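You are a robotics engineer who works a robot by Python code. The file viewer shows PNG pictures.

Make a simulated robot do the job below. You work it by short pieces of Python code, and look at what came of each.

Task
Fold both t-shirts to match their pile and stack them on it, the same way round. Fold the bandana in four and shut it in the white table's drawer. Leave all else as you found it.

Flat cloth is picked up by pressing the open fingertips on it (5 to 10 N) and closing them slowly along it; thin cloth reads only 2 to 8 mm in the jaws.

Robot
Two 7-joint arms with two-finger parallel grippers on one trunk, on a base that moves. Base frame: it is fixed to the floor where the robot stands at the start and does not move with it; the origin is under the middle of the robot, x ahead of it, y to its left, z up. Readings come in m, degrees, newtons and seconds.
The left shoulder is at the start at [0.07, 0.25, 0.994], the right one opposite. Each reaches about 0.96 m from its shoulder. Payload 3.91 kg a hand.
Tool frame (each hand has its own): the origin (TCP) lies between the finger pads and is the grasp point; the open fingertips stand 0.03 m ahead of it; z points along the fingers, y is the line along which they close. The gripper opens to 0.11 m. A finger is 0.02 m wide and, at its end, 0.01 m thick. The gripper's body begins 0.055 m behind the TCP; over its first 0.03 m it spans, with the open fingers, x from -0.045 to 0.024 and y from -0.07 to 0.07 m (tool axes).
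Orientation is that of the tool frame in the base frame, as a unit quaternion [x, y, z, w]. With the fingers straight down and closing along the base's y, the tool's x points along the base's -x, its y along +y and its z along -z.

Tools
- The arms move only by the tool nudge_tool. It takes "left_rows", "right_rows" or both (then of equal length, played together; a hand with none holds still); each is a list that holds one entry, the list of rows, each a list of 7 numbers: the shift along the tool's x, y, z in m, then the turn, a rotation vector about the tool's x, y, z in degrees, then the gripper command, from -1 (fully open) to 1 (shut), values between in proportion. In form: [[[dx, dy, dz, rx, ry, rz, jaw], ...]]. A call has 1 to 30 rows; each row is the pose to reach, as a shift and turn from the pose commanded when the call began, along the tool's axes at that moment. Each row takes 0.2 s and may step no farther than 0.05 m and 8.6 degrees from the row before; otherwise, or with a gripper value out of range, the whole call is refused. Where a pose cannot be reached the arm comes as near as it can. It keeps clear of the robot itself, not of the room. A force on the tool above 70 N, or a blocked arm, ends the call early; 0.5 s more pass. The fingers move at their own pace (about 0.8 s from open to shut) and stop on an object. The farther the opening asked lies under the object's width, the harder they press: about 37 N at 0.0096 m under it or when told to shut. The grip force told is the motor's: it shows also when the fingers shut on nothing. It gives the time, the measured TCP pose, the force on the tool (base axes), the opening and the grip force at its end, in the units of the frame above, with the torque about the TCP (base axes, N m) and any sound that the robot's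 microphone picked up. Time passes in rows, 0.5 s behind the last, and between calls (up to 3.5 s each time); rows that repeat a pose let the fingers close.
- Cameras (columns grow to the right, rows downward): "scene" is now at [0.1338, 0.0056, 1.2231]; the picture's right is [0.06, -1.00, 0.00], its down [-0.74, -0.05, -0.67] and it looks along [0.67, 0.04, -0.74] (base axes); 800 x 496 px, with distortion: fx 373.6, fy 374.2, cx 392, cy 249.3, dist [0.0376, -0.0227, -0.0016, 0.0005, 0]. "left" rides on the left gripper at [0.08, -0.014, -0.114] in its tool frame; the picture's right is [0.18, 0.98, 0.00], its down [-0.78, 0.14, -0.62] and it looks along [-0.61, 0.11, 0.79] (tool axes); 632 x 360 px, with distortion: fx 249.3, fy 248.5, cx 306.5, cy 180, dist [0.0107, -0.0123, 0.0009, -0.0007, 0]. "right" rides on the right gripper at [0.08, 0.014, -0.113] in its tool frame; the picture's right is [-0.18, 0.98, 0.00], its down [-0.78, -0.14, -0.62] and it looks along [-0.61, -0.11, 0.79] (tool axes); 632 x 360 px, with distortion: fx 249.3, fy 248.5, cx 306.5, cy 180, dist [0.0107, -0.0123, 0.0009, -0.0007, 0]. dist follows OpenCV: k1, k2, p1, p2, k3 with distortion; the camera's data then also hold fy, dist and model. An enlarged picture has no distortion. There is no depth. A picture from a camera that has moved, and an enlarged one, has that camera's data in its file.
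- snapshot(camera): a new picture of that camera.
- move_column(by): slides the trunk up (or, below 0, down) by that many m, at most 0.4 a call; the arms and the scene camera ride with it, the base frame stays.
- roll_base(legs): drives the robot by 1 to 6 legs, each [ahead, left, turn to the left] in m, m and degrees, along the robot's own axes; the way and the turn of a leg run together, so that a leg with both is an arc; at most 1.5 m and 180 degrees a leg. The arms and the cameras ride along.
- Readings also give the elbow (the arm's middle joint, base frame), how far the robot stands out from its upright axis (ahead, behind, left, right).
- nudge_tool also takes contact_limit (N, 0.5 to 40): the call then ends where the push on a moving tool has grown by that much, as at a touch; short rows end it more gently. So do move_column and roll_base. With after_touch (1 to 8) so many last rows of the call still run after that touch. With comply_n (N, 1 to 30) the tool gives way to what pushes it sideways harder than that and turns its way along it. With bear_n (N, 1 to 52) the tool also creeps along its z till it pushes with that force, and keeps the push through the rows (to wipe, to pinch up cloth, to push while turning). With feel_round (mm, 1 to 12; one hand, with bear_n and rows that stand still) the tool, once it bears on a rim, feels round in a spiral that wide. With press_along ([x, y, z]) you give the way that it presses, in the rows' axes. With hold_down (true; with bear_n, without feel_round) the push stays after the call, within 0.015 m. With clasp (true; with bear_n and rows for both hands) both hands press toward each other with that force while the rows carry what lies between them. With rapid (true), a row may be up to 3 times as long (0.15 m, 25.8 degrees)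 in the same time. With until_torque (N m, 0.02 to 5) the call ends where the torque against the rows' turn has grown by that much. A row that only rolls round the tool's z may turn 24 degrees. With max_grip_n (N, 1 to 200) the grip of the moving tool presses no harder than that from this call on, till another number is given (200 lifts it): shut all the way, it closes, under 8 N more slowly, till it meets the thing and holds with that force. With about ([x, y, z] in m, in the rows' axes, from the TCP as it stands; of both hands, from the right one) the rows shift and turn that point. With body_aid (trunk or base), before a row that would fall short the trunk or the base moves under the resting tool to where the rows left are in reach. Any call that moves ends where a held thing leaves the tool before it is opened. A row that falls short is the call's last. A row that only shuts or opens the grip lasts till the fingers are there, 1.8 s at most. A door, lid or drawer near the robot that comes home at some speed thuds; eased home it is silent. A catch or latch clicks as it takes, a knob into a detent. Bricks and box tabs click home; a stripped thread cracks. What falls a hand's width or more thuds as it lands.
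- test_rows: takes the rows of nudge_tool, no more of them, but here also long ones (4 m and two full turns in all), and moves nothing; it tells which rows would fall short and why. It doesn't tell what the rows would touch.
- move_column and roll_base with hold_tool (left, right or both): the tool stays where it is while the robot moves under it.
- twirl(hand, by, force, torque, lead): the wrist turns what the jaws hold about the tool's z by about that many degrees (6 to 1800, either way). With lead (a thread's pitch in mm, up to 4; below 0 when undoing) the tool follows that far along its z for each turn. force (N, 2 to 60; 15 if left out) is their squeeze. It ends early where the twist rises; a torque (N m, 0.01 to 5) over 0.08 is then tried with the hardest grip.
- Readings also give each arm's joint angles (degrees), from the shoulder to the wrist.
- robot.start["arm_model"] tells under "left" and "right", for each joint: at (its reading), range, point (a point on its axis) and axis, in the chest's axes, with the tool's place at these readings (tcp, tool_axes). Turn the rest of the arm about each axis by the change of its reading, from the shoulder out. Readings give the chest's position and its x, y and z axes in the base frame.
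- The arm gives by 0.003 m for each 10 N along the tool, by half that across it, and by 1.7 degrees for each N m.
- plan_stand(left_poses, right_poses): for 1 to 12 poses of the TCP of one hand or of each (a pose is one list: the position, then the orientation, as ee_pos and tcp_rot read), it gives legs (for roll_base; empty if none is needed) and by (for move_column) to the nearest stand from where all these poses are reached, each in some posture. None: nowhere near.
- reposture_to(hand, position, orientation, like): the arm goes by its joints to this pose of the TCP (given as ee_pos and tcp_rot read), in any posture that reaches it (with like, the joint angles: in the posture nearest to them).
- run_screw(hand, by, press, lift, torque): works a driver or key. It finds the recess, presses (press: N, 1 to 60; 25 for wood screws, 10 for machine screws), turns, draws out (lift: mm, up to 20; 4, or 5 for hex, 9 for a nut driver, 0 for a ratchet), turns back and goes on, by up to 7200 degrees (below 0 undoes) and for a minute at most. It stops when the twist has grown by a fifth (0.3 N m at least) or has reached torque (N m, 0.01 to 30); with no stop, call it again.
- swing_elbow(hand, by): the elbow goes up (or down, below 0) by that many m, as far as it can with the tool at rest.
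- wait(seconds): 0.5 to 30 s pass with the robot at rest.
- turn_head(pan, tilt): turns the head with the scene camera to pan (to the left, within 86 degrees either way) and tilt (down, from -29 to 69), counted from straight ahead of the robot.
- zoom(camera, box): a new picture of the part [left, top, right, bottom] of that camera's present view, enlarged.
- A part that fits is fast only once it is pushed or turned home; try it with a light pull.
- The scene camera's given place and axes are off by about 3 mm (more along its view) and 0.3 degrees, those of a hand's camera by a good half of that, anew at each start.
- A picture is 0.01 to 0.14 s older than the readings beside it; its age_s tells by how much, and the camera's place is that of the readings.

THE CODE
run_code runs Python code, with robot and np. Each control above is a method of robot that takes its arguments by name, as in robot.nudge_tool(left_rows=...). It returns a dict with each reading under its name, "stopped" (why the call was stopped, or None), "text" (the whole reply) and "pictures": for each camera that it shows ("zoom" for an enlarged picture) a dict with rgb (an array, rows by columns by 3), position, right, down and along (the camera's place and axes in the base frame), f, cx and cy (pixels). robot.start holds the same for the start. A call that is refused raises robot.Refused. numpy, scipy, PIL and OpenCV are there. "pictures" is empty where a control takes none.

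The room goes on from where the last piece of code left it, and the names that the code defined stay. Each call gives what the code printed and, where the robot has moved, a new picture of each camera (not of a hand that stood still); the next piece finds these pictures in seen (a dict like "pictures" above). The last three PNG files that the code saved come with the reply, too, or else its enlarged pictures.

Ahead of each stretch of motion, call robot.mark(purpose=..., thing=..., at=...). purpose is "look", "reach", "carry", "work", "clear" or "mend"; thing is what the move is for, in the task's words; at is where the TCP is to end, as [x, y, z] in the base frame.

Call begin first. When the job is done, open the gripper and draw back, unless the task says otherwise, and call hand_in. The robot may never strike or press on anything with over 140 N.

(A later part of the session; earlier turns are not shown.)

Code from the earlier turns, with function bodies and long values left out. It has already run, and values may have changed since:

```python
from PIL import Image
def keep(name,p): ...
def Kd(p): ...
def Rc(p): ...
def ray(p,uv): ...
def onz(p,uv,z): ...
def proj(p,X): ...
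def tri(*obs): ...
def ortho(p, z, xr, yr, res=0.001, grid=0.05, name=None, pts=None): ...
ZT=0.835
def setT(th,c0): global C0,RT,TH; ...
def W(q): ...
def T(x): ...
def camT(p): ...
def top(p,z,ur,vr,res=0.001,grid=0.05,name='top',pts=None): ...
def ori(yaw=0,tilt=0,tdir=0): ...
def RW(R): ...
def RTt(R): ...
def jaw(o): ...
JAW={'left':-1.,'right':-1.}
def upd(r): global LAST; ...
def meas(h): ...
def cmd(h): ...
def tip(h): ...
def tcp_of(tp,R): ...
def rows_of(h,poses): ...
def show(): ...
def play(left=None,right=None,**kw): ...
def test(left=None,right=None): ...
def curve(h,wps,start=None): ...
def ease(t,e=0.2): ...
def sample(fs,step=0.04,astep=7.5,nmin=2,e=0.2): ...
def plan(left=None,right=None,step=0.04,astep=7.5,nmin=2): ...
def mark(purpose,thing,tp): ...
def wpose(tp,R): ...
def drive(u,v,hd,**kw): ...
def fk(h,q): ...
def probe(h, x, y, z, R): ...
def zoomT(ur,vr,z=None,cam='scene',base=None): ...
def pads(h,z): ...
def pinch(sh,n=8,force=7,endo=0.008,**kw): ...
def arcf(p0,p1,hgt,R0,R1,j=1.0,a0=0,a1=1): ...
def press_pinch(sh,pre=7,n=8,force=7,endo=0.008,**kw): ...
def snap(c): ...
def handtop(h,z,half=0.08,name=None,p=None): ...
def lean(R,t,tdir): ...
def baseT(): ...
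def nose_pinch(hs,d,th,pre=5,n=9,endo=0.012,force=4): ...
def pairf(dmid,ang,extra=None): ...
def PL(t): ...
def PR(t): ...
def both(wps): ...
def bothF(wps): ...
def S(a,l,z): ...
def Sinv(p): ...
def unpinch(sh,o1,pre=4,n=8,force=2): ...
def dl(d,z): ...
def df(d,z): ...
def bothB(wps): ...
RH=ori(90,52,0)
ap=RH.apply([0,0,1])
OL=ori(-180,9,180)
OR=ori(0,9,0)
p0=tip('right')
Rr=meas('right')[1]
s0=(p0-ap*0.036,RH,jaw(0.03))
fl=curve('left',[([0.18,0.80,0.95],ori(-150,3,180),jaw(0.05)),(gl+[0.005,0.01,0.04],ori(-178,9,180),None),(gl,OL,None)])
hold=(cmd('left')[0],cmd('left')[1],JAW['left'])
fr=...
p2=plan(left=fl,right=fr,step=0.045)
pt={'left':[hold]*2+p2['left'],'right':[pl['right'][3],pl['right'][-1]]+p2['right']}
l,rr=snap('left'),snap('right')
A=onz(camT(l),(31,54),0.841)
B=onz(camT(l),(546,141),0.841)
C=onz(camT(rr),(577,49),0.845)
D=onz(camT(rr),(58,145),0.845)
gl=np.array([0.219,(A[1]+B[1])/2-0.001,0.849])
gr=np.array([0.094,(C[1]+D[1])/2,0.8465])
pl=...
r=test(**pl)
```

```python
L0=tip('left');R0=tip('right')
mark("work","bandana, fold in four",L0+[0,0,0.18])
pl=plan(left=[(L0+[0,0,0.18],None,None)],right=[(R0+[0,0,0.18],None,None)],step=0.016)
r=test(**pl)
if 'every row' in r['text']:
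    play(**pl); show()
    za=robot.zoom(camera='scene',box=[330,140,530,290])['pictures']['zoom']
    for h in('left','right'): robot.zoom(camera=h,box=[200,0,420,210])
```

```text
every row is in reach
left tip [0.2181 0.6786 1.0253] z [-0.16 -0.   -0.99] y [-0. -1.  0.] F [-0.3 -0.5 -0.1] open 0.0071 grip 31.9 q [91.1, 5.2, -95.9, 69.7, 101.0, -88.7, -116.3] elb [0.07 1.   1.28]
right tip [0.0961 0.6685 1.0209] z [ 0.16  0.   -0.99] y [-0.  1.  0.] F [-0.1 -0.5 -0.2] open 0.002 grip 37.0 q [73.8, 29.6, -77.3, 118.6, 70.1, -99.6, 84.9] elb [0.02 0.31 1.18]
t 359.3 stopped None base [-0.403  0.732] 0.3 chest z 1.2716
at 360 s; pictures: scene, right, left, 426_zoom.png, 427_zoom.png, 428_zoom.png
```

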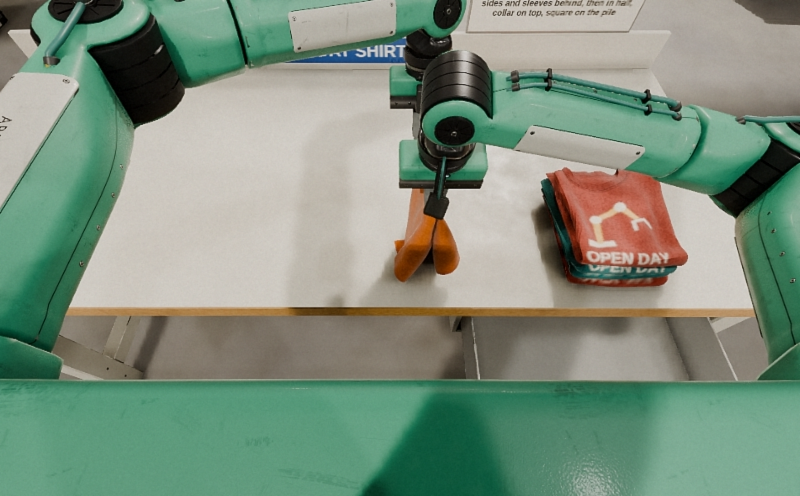

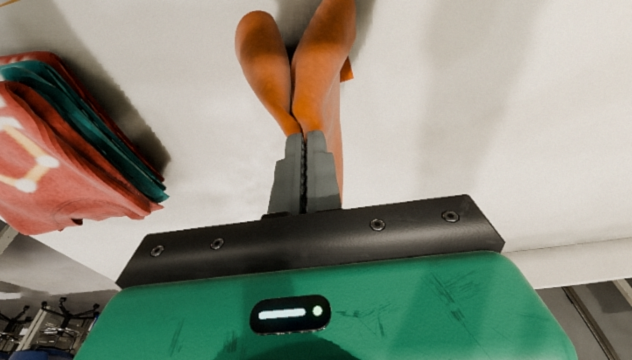

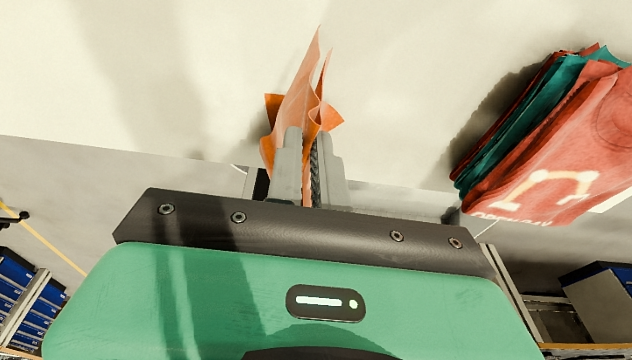

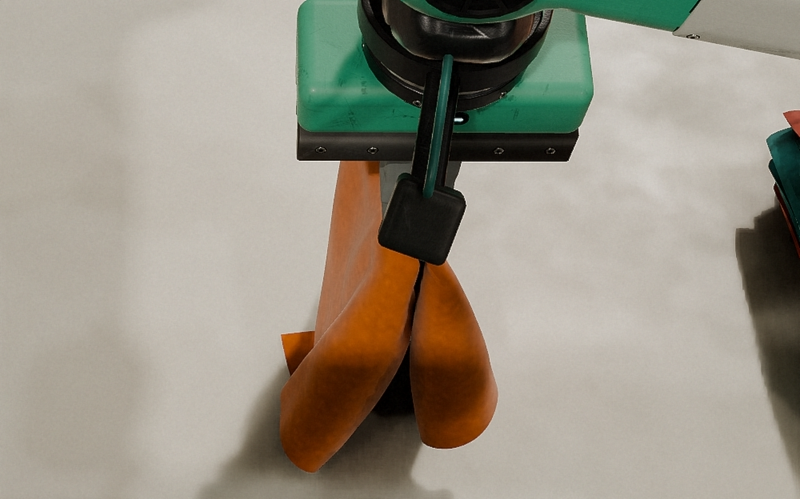

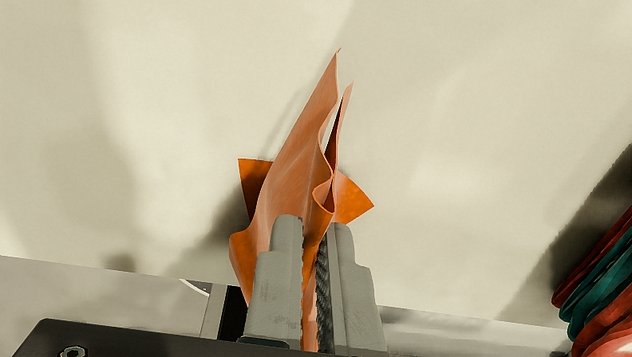

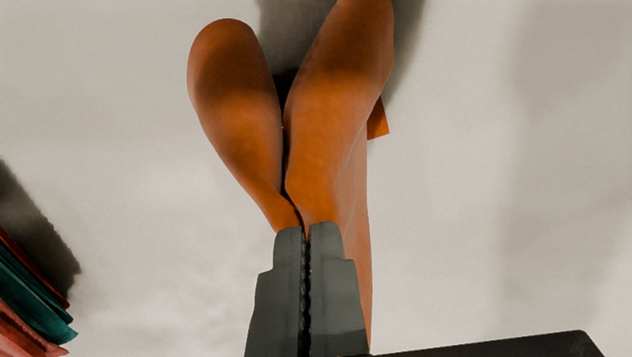

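```python
mark("mend","bandana, lower layer slipped out",[0.47,0.715,0.93])
drive(-0.235,0.77,0.3); show()
za=robot.zoom(camera='scene',box=[300,140,560,330])['pictures']['zoom']
```

```text
left tip [0.387  0.7186 1.0246] z [-0.16 -0.   -0.99] y [ 0. -1.  0.] F [-0.2 -0.3  0.1] open 0.0071 grip 31.8 q [91.1, 5.2, -95.9, 69.6, 101.0, -88.7, -116.4] elb [0.24 1.04 1.28]
right tip [0.2651 0.7079 1.0201] z [ 0.16  0.   -0.99] y [-0.  1.  0.] F [-0.1 -0.3 -0.1] open 0.002 grip 37.0 q [73.8, 29.6, -77.3, 118.6, 70.1, -99.6, 84.9] elb [0.18 0.34 1.18]
t 362.1 stopped None base [-0.237  0.772] 0.4 chest z 1.2717
at 362 s; pictures: scene, right, left, 431_zoom.png
```

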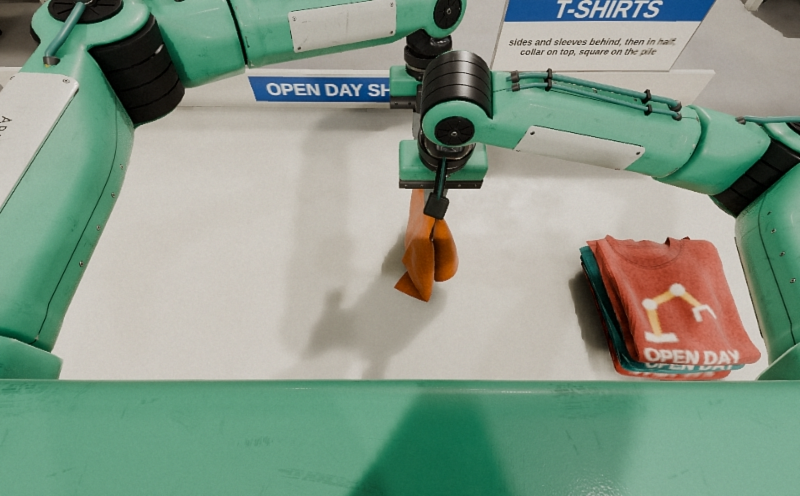

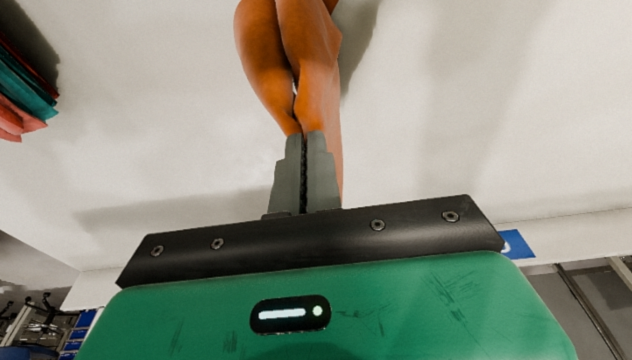

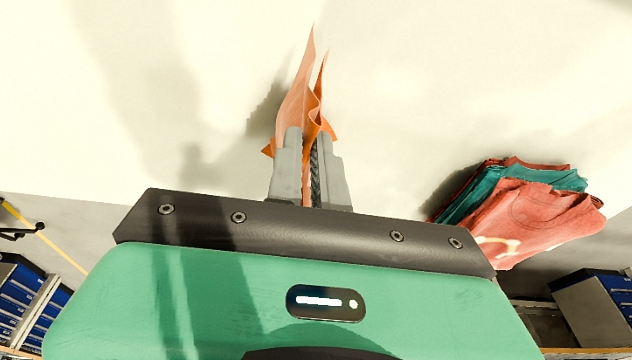

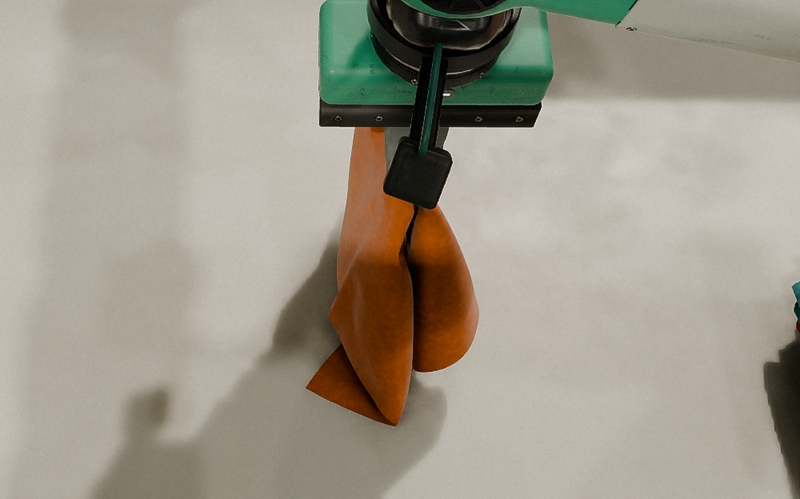

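```python
L0=tip('left');R0=tip('right')
mark("mend","bandana, let it hang out",[0.27,0.76,1.22])
pl={'right':[(cmd('right')[0],cmd('right')[1],j) for j in(jaw(0.015),jaw(0.035))]}
pl['left']=[(cmd('left')[0],cmd('left')[1],1.0)]*2
JAW['right']=jaw(0.035)
p2=plan(left=[(L0+[0,0.005,0.03],None,None),([0.34,0.75,1.15],ori(-150,3,180),None),([0.27,0.76,1.225],ori(-125),None)],
        right=[(R0+[-0.02,-0.01,0.035],None,jaw(0.04)),([0.17,0.60,1.05],ori(40,4,0),None),([0.13,0.53,1.03],ori(70),None)],step=0.022)
for h in pl: pl[h]+=p2[h]
r=test(**pl)
if 'every row' in r['text']:
    play(**pl); show()
```

```text
every row is in reach
left tip [0.269  0.7599 1.2255] z [-0. -0. -1.] y [ 0.82 -0.58  0.  ] F [-0.1 -0.4  0.1] open 0.0071 grip 32.2 q [112.2, 17.2, -89.9, 98.8, 111.8, -93.1, -43.2] elb [0.19 1.12 1.42]
right tip [0.13   0.5294 1.0303] z [ 0.    0.01 -1.  ] y [-0.94  0.34  0.  ] F [-0.1 -0.6  0.4] open 0.0391 grip 0.0 q [74.4, 64.0, -77.3, 142.3, 84.6, -94.2, 7.7] elb [0.03 0.17 1.22]
t 367.2 stopped None base [-0.237  0.772] 0.4 chest z 1.2726
at 367 s; pictures: scene, right, left
```

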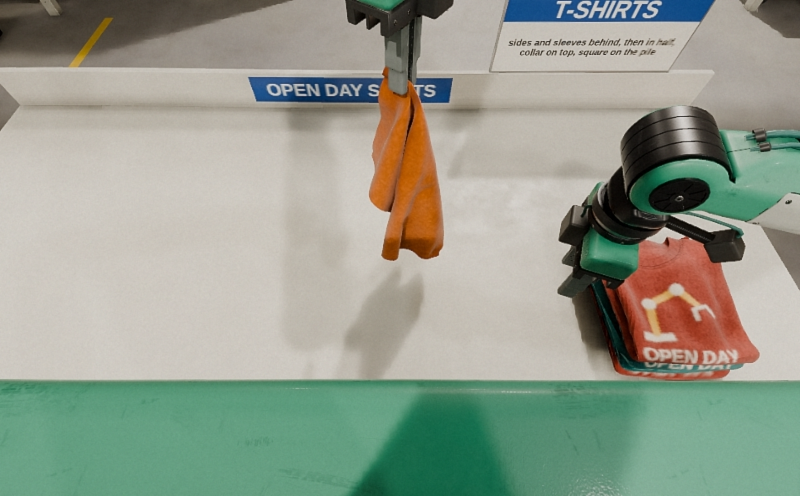

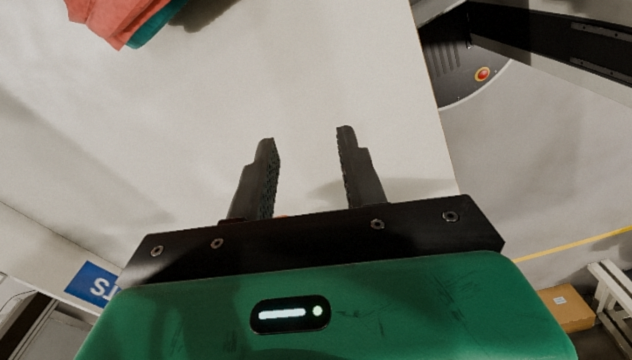

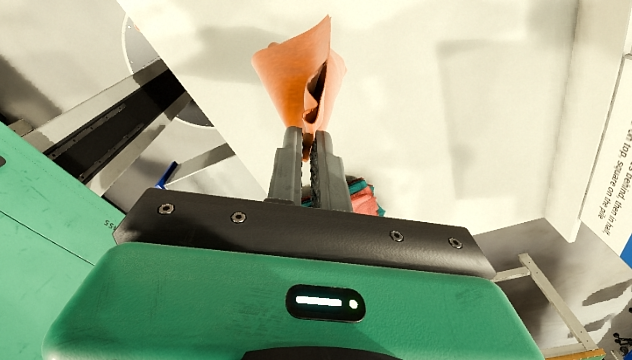

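```python
za=robot.zoom(camera='scene',box=[320,60,490,280])['pictures']['zoom']; Image.fromarray(za['rgb']).save('hang.png')
mark("mend","bandana, lay out",[0.52,0.80,0.87])
pl=plan(left=[([0.235,0.765,1.185],ori(-135),None),([0.33,0.78,1.09],ori(-150,5,0),None),([0.44,0.79,0.97],ori(-165,10,0),None),([0.52,0.80,0.875],ori(-170,10,0),None)],step=0.025)
r=test(**pl)
if 'every row' in r['text']:
    play(**pl); show()
    z=zoomT((0.1,0.6),(0.55,1.0)); top(z,ZT+0.004,(0.1,0.6),(0.55,1.0),0.0006,name='t6')
```

```text
every row is in reach
left tip [0.5204 0.8014 0.8759] z [ 0.18  0.   -0.98] y [ 0.18 -0.98  0.03] F [ 0.  -0.5  0.3] open 0.0071 grip 32.1 q [81.8, 6.7, -105.5, 55.2, 83.7, -65.2, -117.6] elb [0.23 1.05 1.21]
right tip [0.13   0.5294 1.0304] z [ 0.    0.01 -1.  ] y [-0.94  0.35  0.  ] F [-0.3 -0.5  0.1] open 0.0391 grip 0.2 q [75.5, 64.1, -78.5, 142.4, 84.7, -93.7, 8.0] elb [0.03 0.17 1.23]
t 376.3 stopped None base [-0.237  0.772] 0.4 chest z 1.2722
at 377 s; pictures: scene, left, hang.png, t6.png
```

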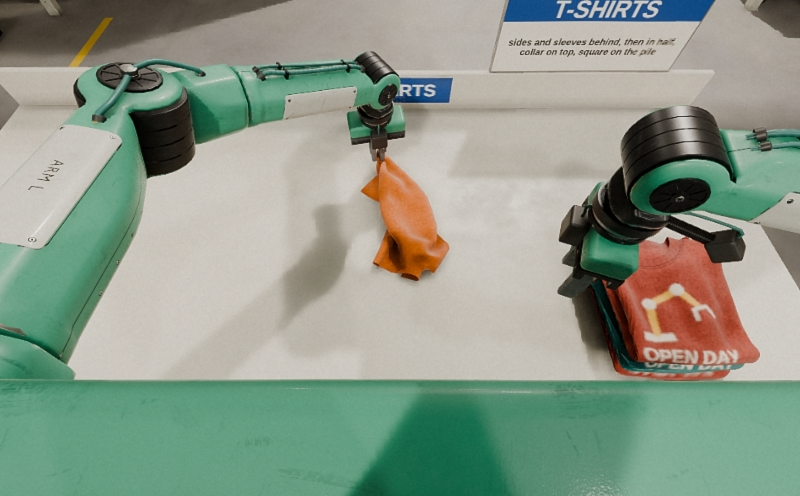

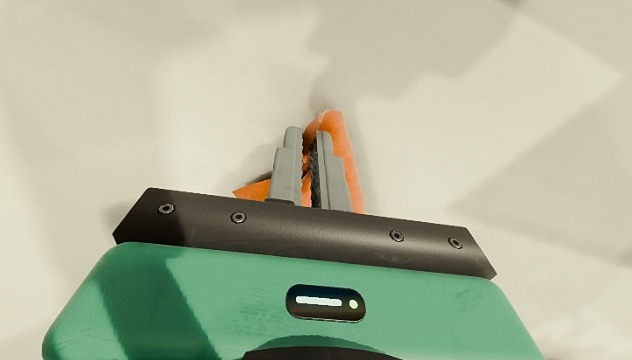

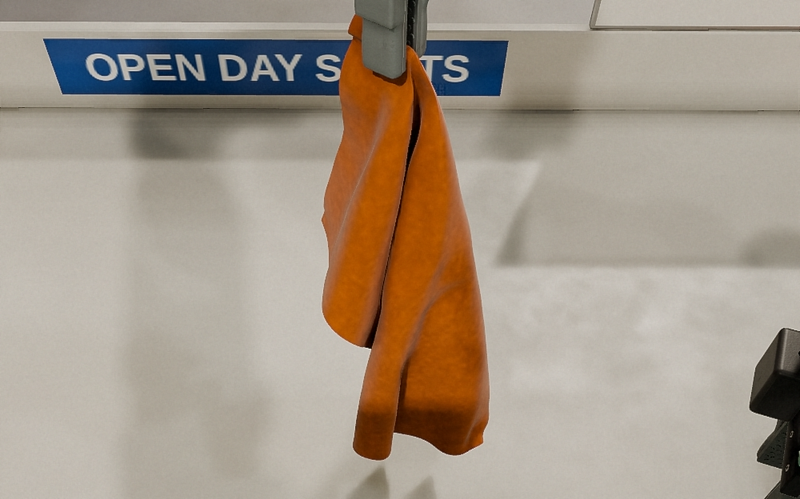

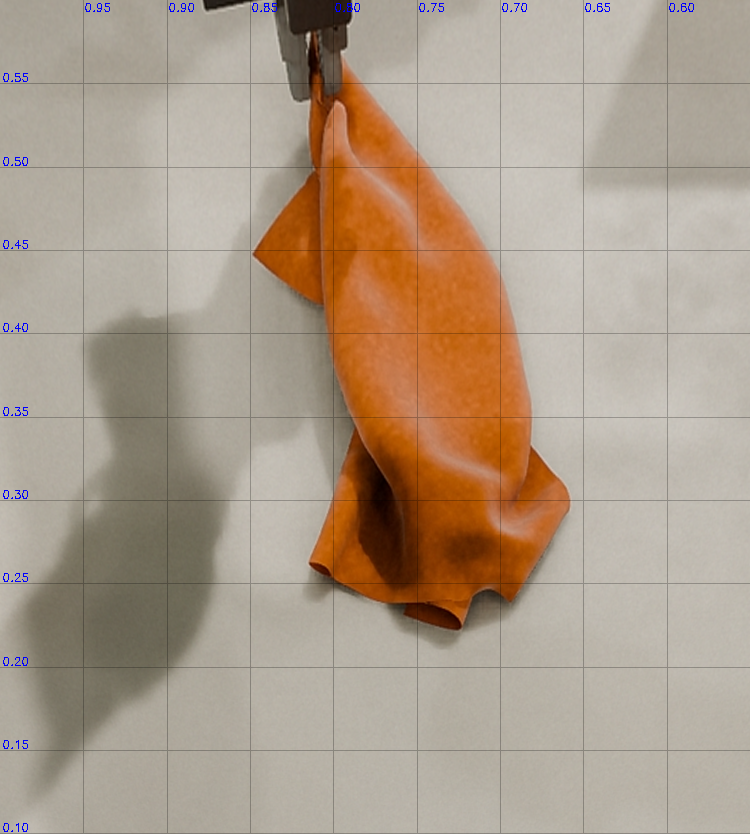

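```python
L0=tip('left'); Rl=meas('left')[1]
mark("mend","bandana, take a corner",[0.45,0.824,0.865])
pl={'left':[(tcp_of(L0-[0,0,0.008],Rl),Rl,1.0),(tcp_of(L0-[0,0,0.014],Rl),Rl,jaw(0.02)),(tcp_of(L0-[0,0,0.014],Rl),Rl,jaw(0.034))]}
p2=plan(left=curve('left',[(L0+[0.005,0.003,0.035],None,None),([0.47,0.83,0.905],ori(-105),jaw(0.032)),([0.45,0.826,0.872],ori(-90),None)],start=(L0-[0,0,0.014],Rl,jaw(0.034))),step=0.025)
pl['left']+=p2['left']
r=test(**pl)
if 'every row' in r['text']:
    play(**pl); show()
    handtop('left',ZT+0.006,half=0.1)
```

```text
every row is in reach
left tip [0.4504 0.8261 0.8718] z [-0. -0. -1.] y [ 1.  0. -0.] F [ 0.2 -0.7  0. ] open 0.0309 grip 0.1 q [81.3, 13.7, -103.5, 66.6, 88.3, -72.2, -36.0] elb [0.22 1.1  1.21]
right tip [0.1299 0.5293 1.0303] z [ 0.    0.01 -1.  ] y [-0.94  0.35  0.  ] F [-0.2 -0.4  0.3] open 0.0391 grip 0.1 q [75.7, 64.2, -78.4, 142.4, 85.0, -93.8, 7.9] elb [0.03 0.17 1.23]
t 380.8 stopped None base [-0.237  0.772] 0.4 chest z 1.271
at 381 s; pictures: scene, left, hleft.png
```

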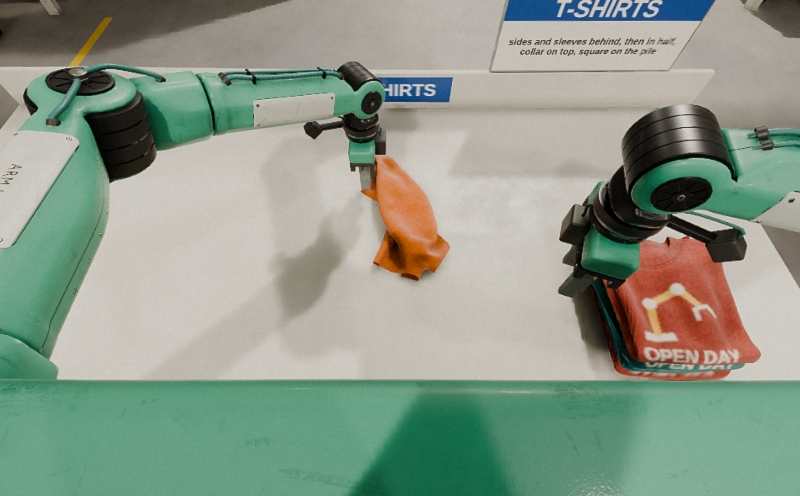

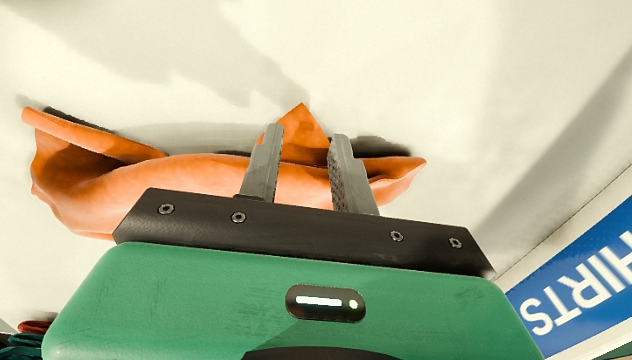

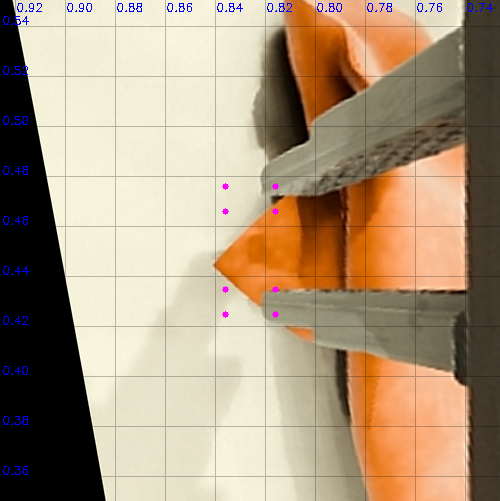

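```python
gl=np.array([0.4465,0.8135,0.850])
play(**plan(left=[(gl+[0,0.004,0.012],ori(-90),None),(gl,ori(-90),None)],step=0.012))
press_pinch({'left':(0,0)},pre=6,n=7,endo=0.005); show()
robot.zoom(camera='left',box=[200,70,420,210])
L0=tip('left')
mark("mend","bandana, hang from a corner",[0.30,0.80,1.33])
pl=plan(left=[(L0+[0,0.01,0.05],None,None)],step=0.02)
play(**pl); show()
```

```text
left tip [0.4476 0.8138 0.8449] z [ 0.01 -0.   -1.  ] y [ 1.   -0.    0.01] F [ 0.  -0.8  7.4] open 0.0 grip 25.0 q [78.5, 11.6, -103.3, 64.1, 86.1, -70.8, -35.9] elb [0.22 1.09 1.19]
right tip [0.1296 0.5292 1.0305] z [ 0.    0.01 -1.  ] y [-0.94  0.35  0.  ] F [-0.1 -0.9  0.3] open 0.0391 grip 0.0 q [75.7, 64.1, -78.4, 142.4, 85.0, -93.8, 7.9] elb [0.03 0.17 1.23]
t 391.7 stopped None base [-0.237  0.772] 0.4 chest z 1.2708
left tip [0.4471 0.8239 0.8934] z [ 0.  0. -1.] y [ 1. -0.  0.] F [-0.1 -0.3 -0.2] open 0.0 grip 25.4 q [82.0, 14.5, -101.1, 69.1, 87.1, -74.9, -34.7] elb [0.22 1.11 1.21]
right tip [0.1295 0.5291 1.0302] z [ 0.    0.01 -1.  ] y [-0.94  0.35  0.  ] F [ 0.1 -0.6  0.2] open 0.0391 grip 0.0 q [75.6, 64.2, -78.4, 142.5, 85.0, -93.8, 7.9] elb [0.03 0.17 1.23]
t 393.0 stopped None base [-0.237  0.772] 0.4 chest z 1.271
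at 393 s; pictures: scene, left, 448_zoom.png
```

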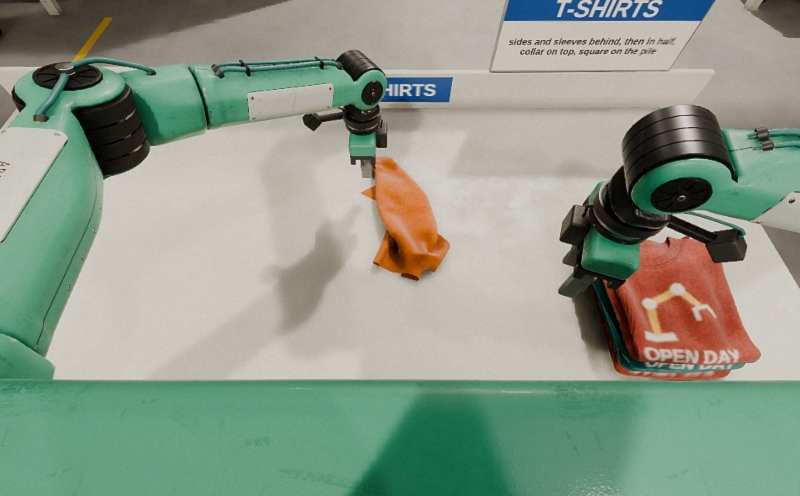

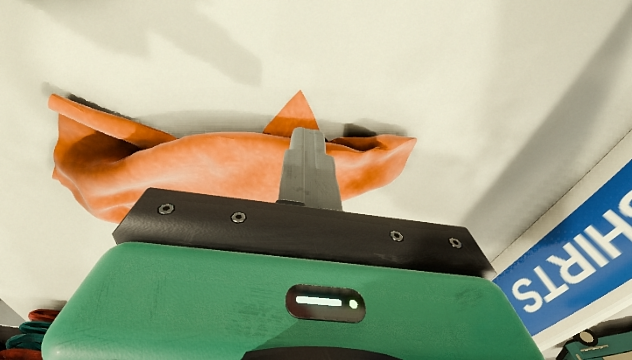

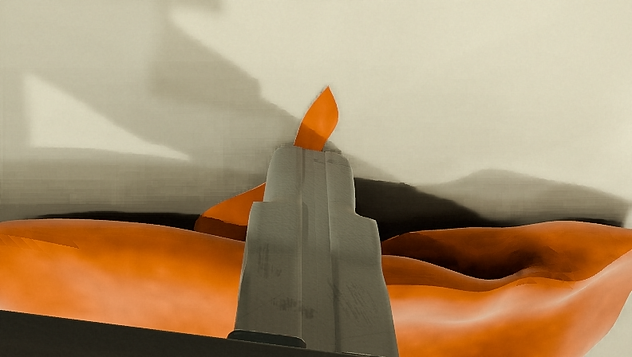

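```python
l=snap('left'); top(l,ZT+0.006,(0.36,0.56),(0.72,0.9),0.0004,grid=0.02,name='hl')
z=zoomT((0.34,0.58),(0.68,0.92)); top(z,ZT+0.003,(0.36,0.56),(0.72,0.9),0.0004,grid=0.02,name='t6');
```

```text
at 393 s; pictures: hl.png, t6.png
```

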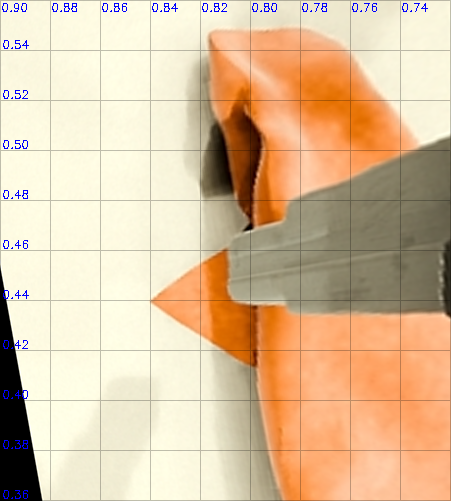

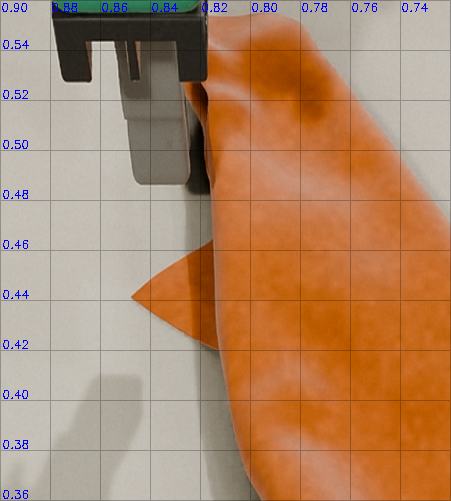

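```python
OD=ori(-180)
mark("mend","bandana, take a corner",[0.44,0.803,0.845])
pl=plan(left=[([0.442,0.843,0.885],ori(-160),jaw(0.046)),([0.440,0.842,0.856],OD,None)],step=0.02)
p2=plan(left=curve('left',[([0.440,0.832,0.850],OD,None),([0.440,0.805,0.850],OD,None)],start=(np.array([0.440,0.842,0.856]),OD,jaw(0.046))),step=0.01)
pl['left']+=p2['left']
r=test(**pl)
play(**pl); show()
handtop('left',ZT+0.008,half=0.08);
```

```text
every row is in reach
left tip [0.4399 0.8049 0.8504] z [-0.  0. -1.] y [-0. -1. -0.] F [-0.1 -0.1  0.1] open 0.0462 grip 0.1 q [79.3, 11.3, -103.9, 65.7, 86.6, -71.1, -124.2] elb [0.22 1.08 1.19]
right tip [0.1295 0.5291 1.0301] z [ 0.    0.01 -1.  ] y [-0.94  0.35  0.  ] F [-0.  -0.7  0.3] open 0.0391 grip 0.1 q [75.6, 64.2, -78.4, 142.5, 84.9, -93.7, 8.0] elb [0.03 0.17 1.23]
t 397.4 stopped None base [-0.237  0.772] 0.4 chest z 1.2715
at 398 s; pictures: scene, left, hleft.png
```

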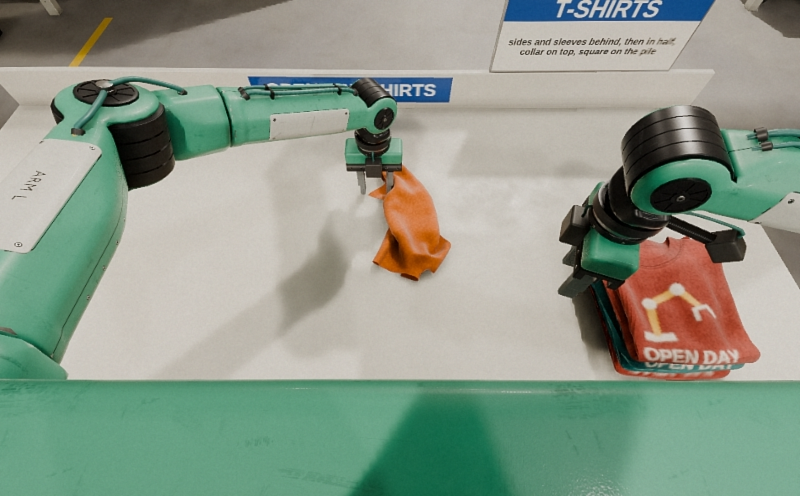

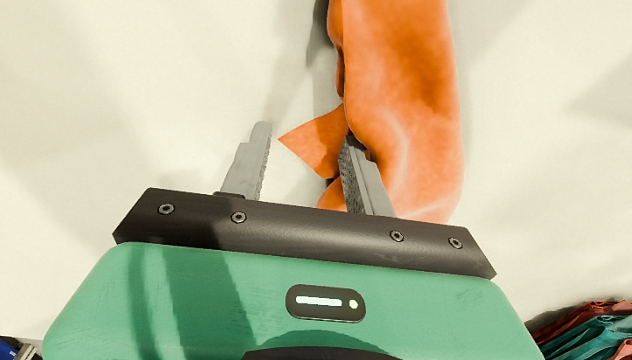

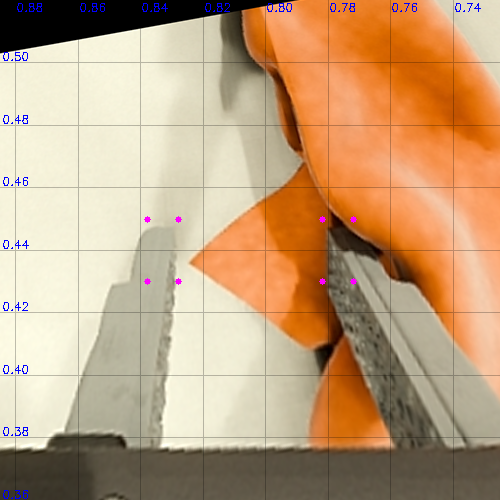

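```python
play(**plan(left=[([0.437,0.781,0.851],OD,None)],step=0.01)); show()
handtop('left',ZT+0.008,half=0.08);
```

```text
left tip [0.4377 0.7814 0.8504] z [-0.  0. -1.] y [-0. -1. -0.] F [-0.1 -0.1  0. ] open 0.0462 grip 0.1 q [78.9, 8.5, -103.4, 63.9, 86.3, -71.7, -123.1] elb [0.23 1.07 1.19]
right tip [0.1295 0.529  1.03  ] z [ 0.    0.01 -1.  ] y [-0.94  0.35  0.  ] F [-0.2 -0.8  0.1] open 0.0391 grip 0.0 q [75.6, 64.2, -78.4, 142.5, 84.9, -93.8, 8.0] elb [0.03 0.17 1.23]
t 398.6 stopped None base [-0.237  0.772] 0.4 chest z 1.2715
at 399 s; pictures: scene, left, hleft.png
```

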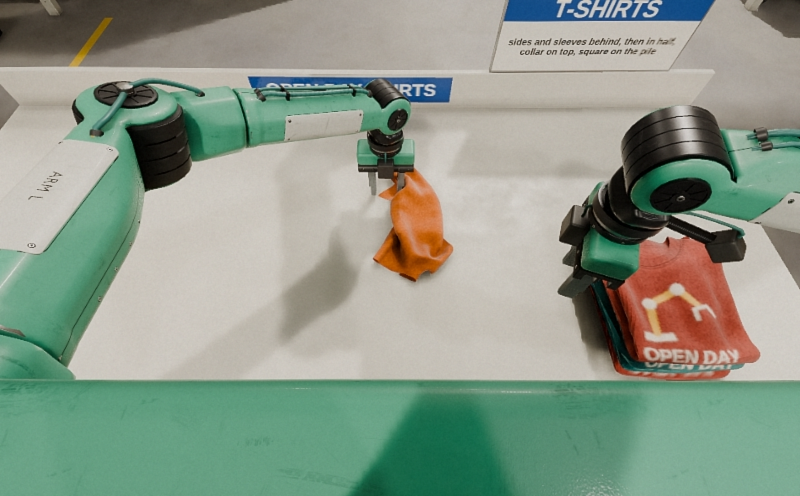

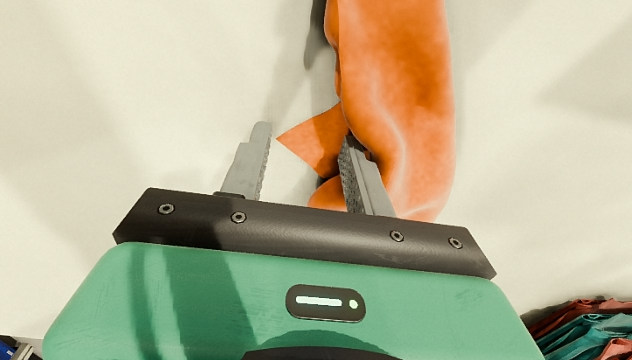

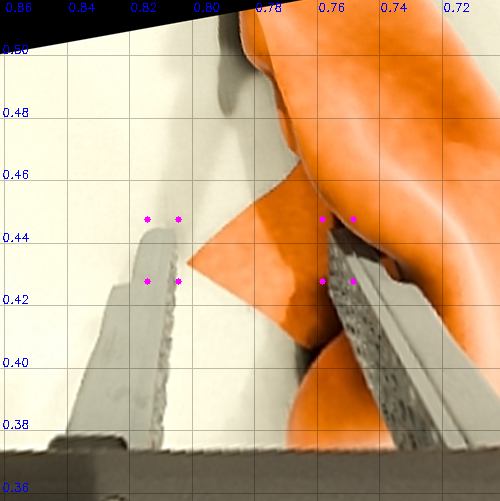

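```python
pl=plan(left=[([0.436,0.7782,0.850],OD,jaw(0.039))],nmin=3); play(**pl); show()
press_pinch({'left':(0,-0.9)},pre=6,n=8,endo=0.005); show()
robot.zoom(camera='left',box=[200,70,420,210]);
```

```text
left tip [0.4352 0.7774 0.8502] z [ 0.01  0.   -1.  ] y [-0. -1. -0.] F [ 0.  -0.3  0.2] open 0.0381 grip 0.0 q [78.9, 8.4, -103.5, 64.5, 85.8, -71.5, -122.2] elb [0.23 1.06 1.19]
right tip [0.1295 0.5291 1.0301] z [ 0.    0.01 -1.  ] y [-0.94  0.35  0.  ] F [-0.  -0.7  0.2] open 0.0391 grip 0.0 q [75.6, 64.2, -78.4, 142.5, 84.9, -93.8, 8.0] elb [0.03 0.17 1.23]
t 399.9 stopped None base [-0.237  0.772] 0.4 chest z 1.2715
left tip [0.436  0.7636 0.8447] z [ 0.01  0.   -1.  ] y [ 0. -1. -0.] F [0.5 0.6 6.7] open 0.002 grip 37.4 q [78.0, 6.2, -103.0, 61.9, 85.3, -71.6, -122.3] elb [0.23 1.05 1.18]
right tip [0.129  0.5293 1.0304] z [ 0.    0.01 -1.  ] y [-0.94  0.35  0.  ] F [-0.3 -0.6  0. ] open 0.0391 grip 0.1 q [75.6, 64.1, -78.4, 142.4, 84.9, -93.8, 7.9] elb [0.03 0.17 1.23]
t 403.7 stopped None base [-0.237  0.772] 0.4 chest z 1.2713
at 404 s; pictures: scene, left, 463_zoom.png
```

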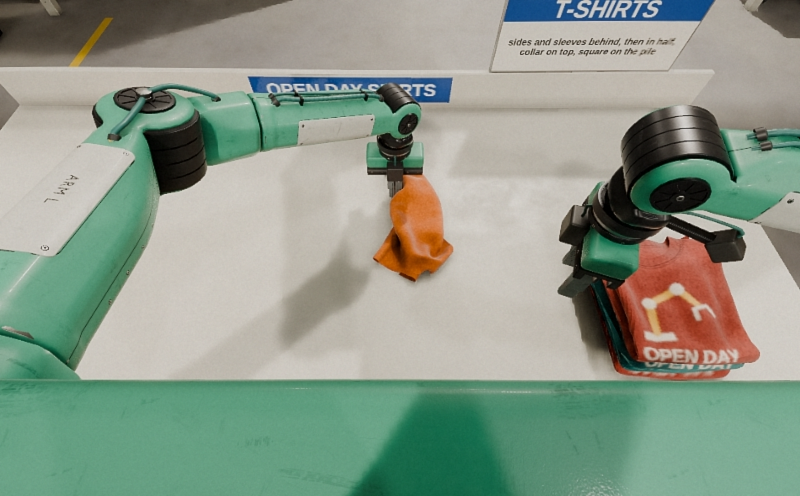

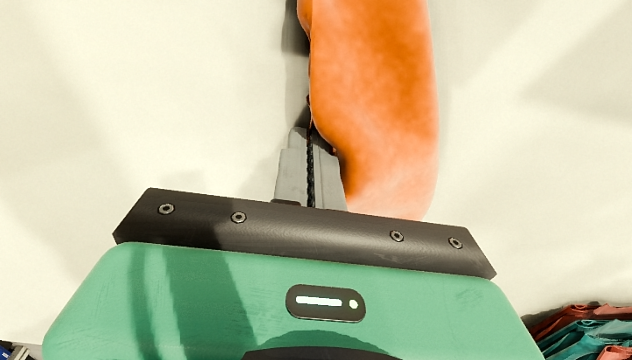

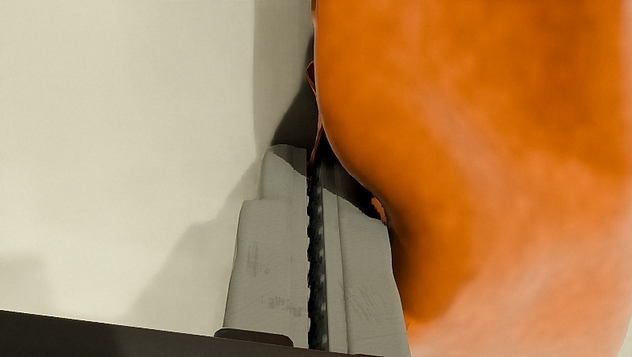

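```python
show()
```

```text
left tip [0.436  0.7636 0.8447] z [ 0.01  0.   -1.  ] y [ 0. -1. -0.] F [0.5 0.6 6.7] open 0.002 grip 37.4 q [78.0, 6.2, -103.0, 61.9, 85.3, -71.6, -122.3] elb [0.23 1.05 1.18]
right tip [0.129  0.5293 1.0304] z [ 0.    0.01 -1.  ] y [-0.94  0.35  0.  ] F [-0.3 -0.6  0. ] open 0.0391 grip 0.1 q [75.6, 64.1, -78.4, 142.4, 84.9, -93.8, 7.9] elb [0.03 0.17 1.23]
t 403.7 stopped None base [-0.237  0.772] 0.4 chest z 1.2713
at 404 s; pictures: none, as the robot has not moved
```

```python
from PIL import Image
for c in ['scene','left','right']:
    p=snap(c); Image.fromarray(p['rgb']).save(c+'_now.png')
```

```text
at 404 s; pictures: scene_now.png, left_now.png, right_now.png
```

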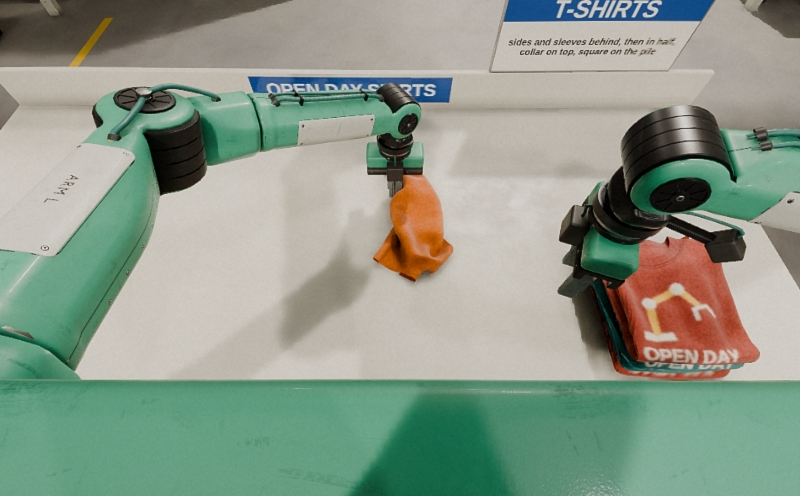

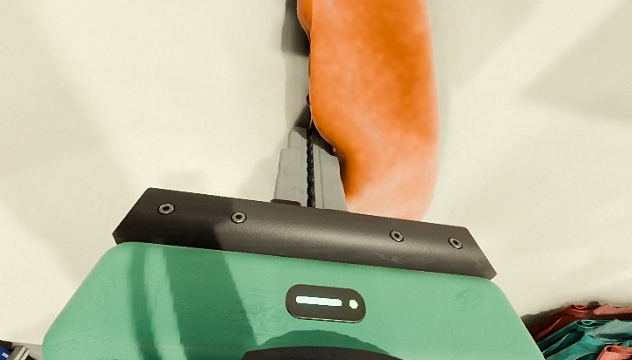

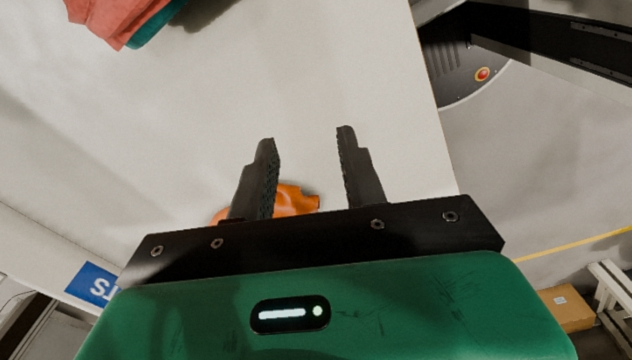

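```python
z=robot.zoom(camera='scene',box=[330,130,490,300])['pictures']['zoom']; Image.fromarray(z['rgb']).save('z1.png')
OD=ori(-180)
for tgt in [(0.30,0.80,1.33),(0.33,0.80,1.30),(0.30,0.82,1.36)]:
    pl=plan(left=[((0.43,0.765,0.90),OD,1),(tgt,OD,1)])
    r=test(**pl)
```

```text
every row is in reach
every row is in reach
every row is in reach
at 404 s; pictures: scene, z1.png
```

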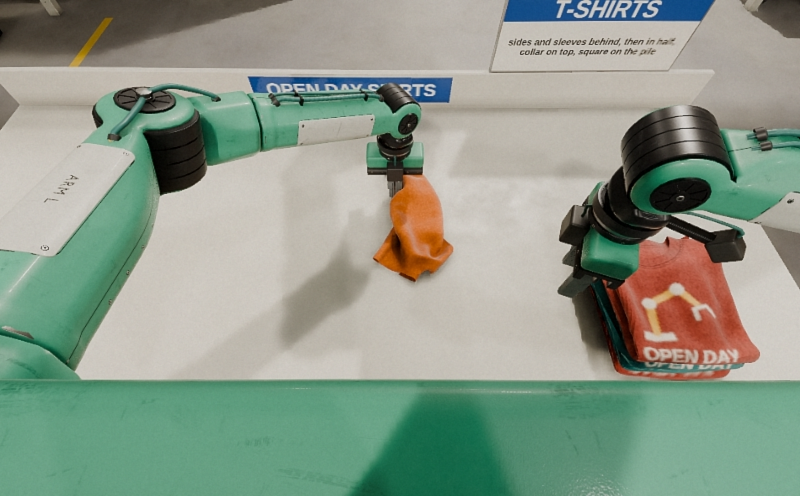

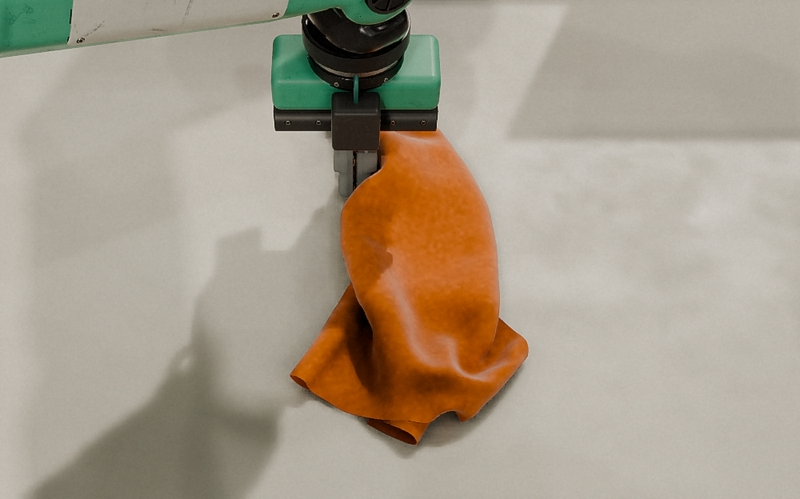

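```python
tgt=(0.33,0.80,1.33)
mark('mend','bandana',tgt)
pl=plan(left=[((0.432,0.763,0.90),OD,1),((0.40,0.77,1.05),OD,1),(tgt,OD,1)],step=0.03)
r=play(**pl); show()
```

```text
left tip [0.3311 0.8005 1.3288] z [-0. -0. -1.] y [ 0. -1.  0.] F [ 0.  -0.4 -0.1] open 0.002 grip 36.9 q [117.3, 17.6, -86.4, 82.3, 114.9, -104.3, -111.5] elb [0.18 1.13 1.45]
right tip [0.1292 0.5293 1.0303] z [ 0.    0.01 -1.  ] y [-0.94  0.35  0.  ] F [-0.6 -0.8  0.1] open 0.0391 grip 0.1 q [75.6, 64.2, -78.4, 142.4, 84.9, -93.7, 7.9] elb [0.03 0.17 1.23]
t 408.5 stopped None base [-0.237  0.772] 0.4 chest z 1.2712
at 409 s; pictures: scene, left
```

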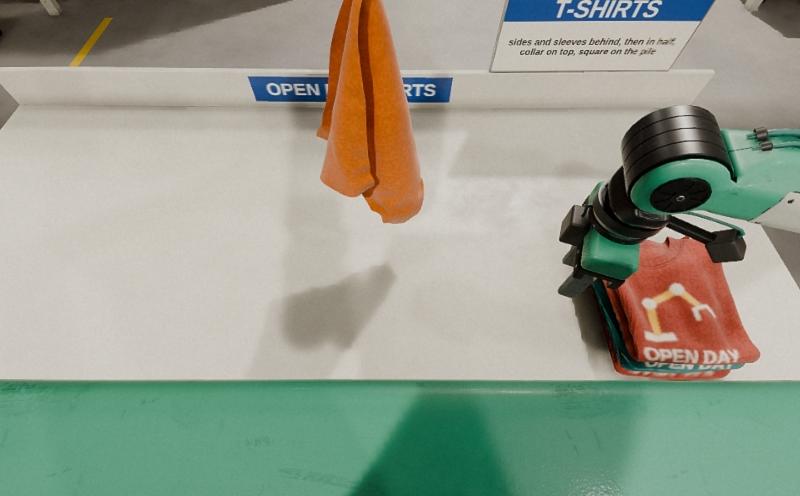

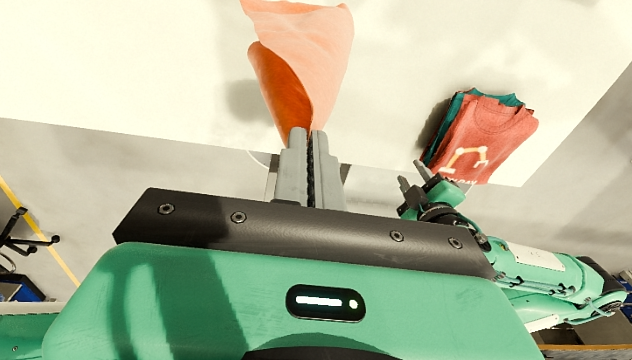

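```python
mark('look','bandana',tip('left'))
upd(robot.turn_head(pan=0,tilt=38))
ps=snap('scene'); Image.fromarray(ps['rgb']).save('s.png')
zs=robot.zoom(camera='scene',box=[270,60,480,380])['pictures']['zoom']; Image.fromarray(zs['rgb']).save('z1.png')
zl=robot.zoom(camera='left',box=[220,0,400,160])['pictures']['zoom']; Image.fromarray(zl['rgb']).save('z2.png')
pr=snap('right')
```

```text
at 411 s; pictures: scene, s.png, z1.png, z2.png
```

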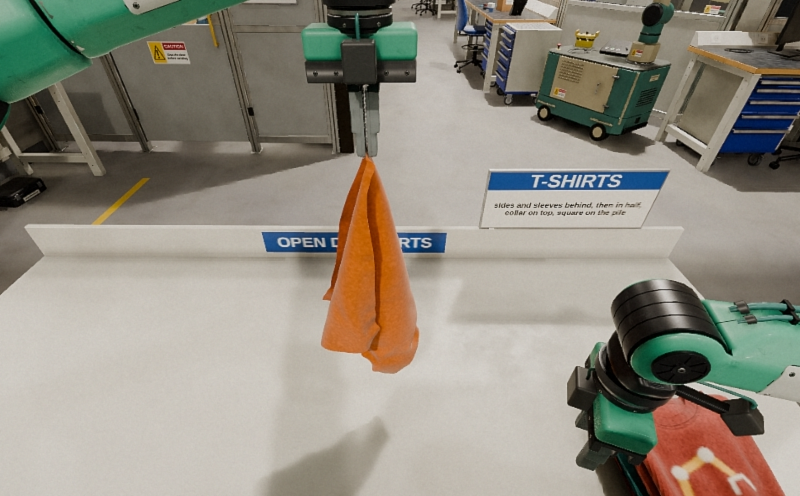

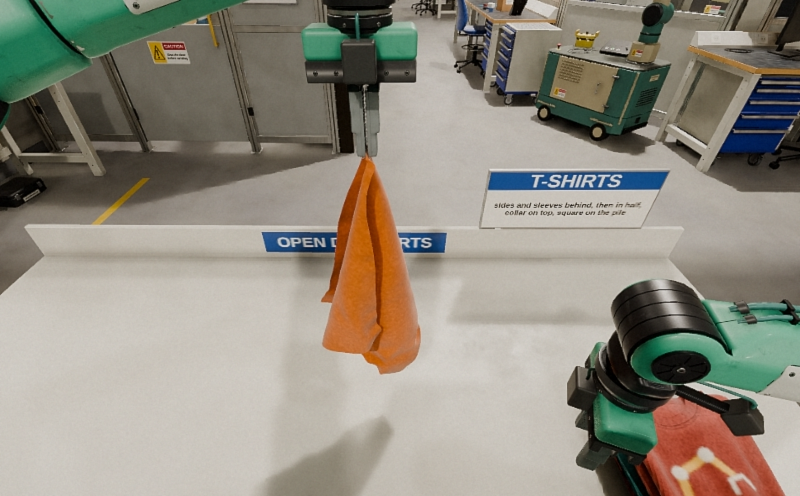

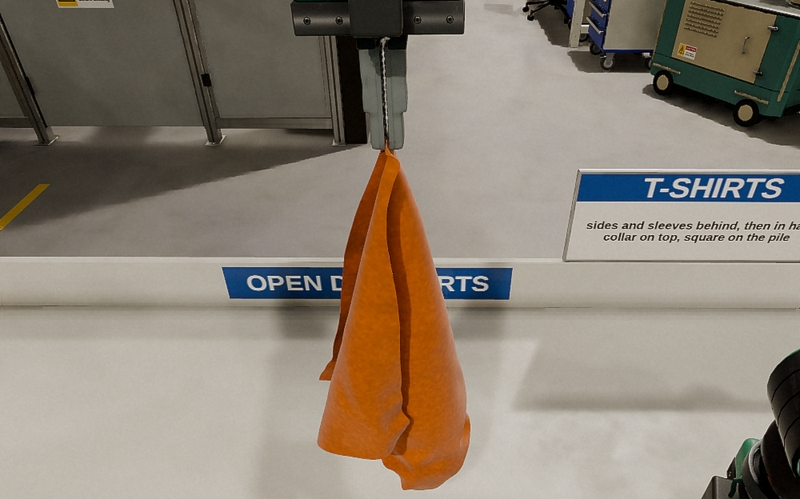

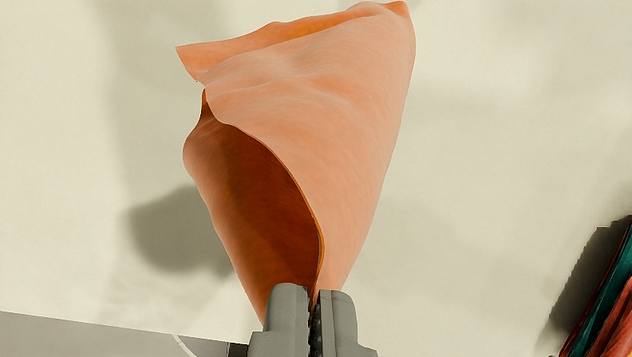

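```python
upd(robot.wait(seconds=2))
zs=robot.zoom(camera='scene',box=[300,270,440,390])['pictures']['zoom']; Image.fromarray(zs['rgb']).save('z1.png')
zl=robot.zoom(camera='left',box=[220,0,380,110])['pictures']['zoom']; Image.fromarray(zl['rgb']).save('z2.png')
pr=snap('right'); Image.fromarray(pr['rgb']).save('z3.png')
```

```text
at 414 s; pictures: scene, z1.png, z2.png, z3.png
```

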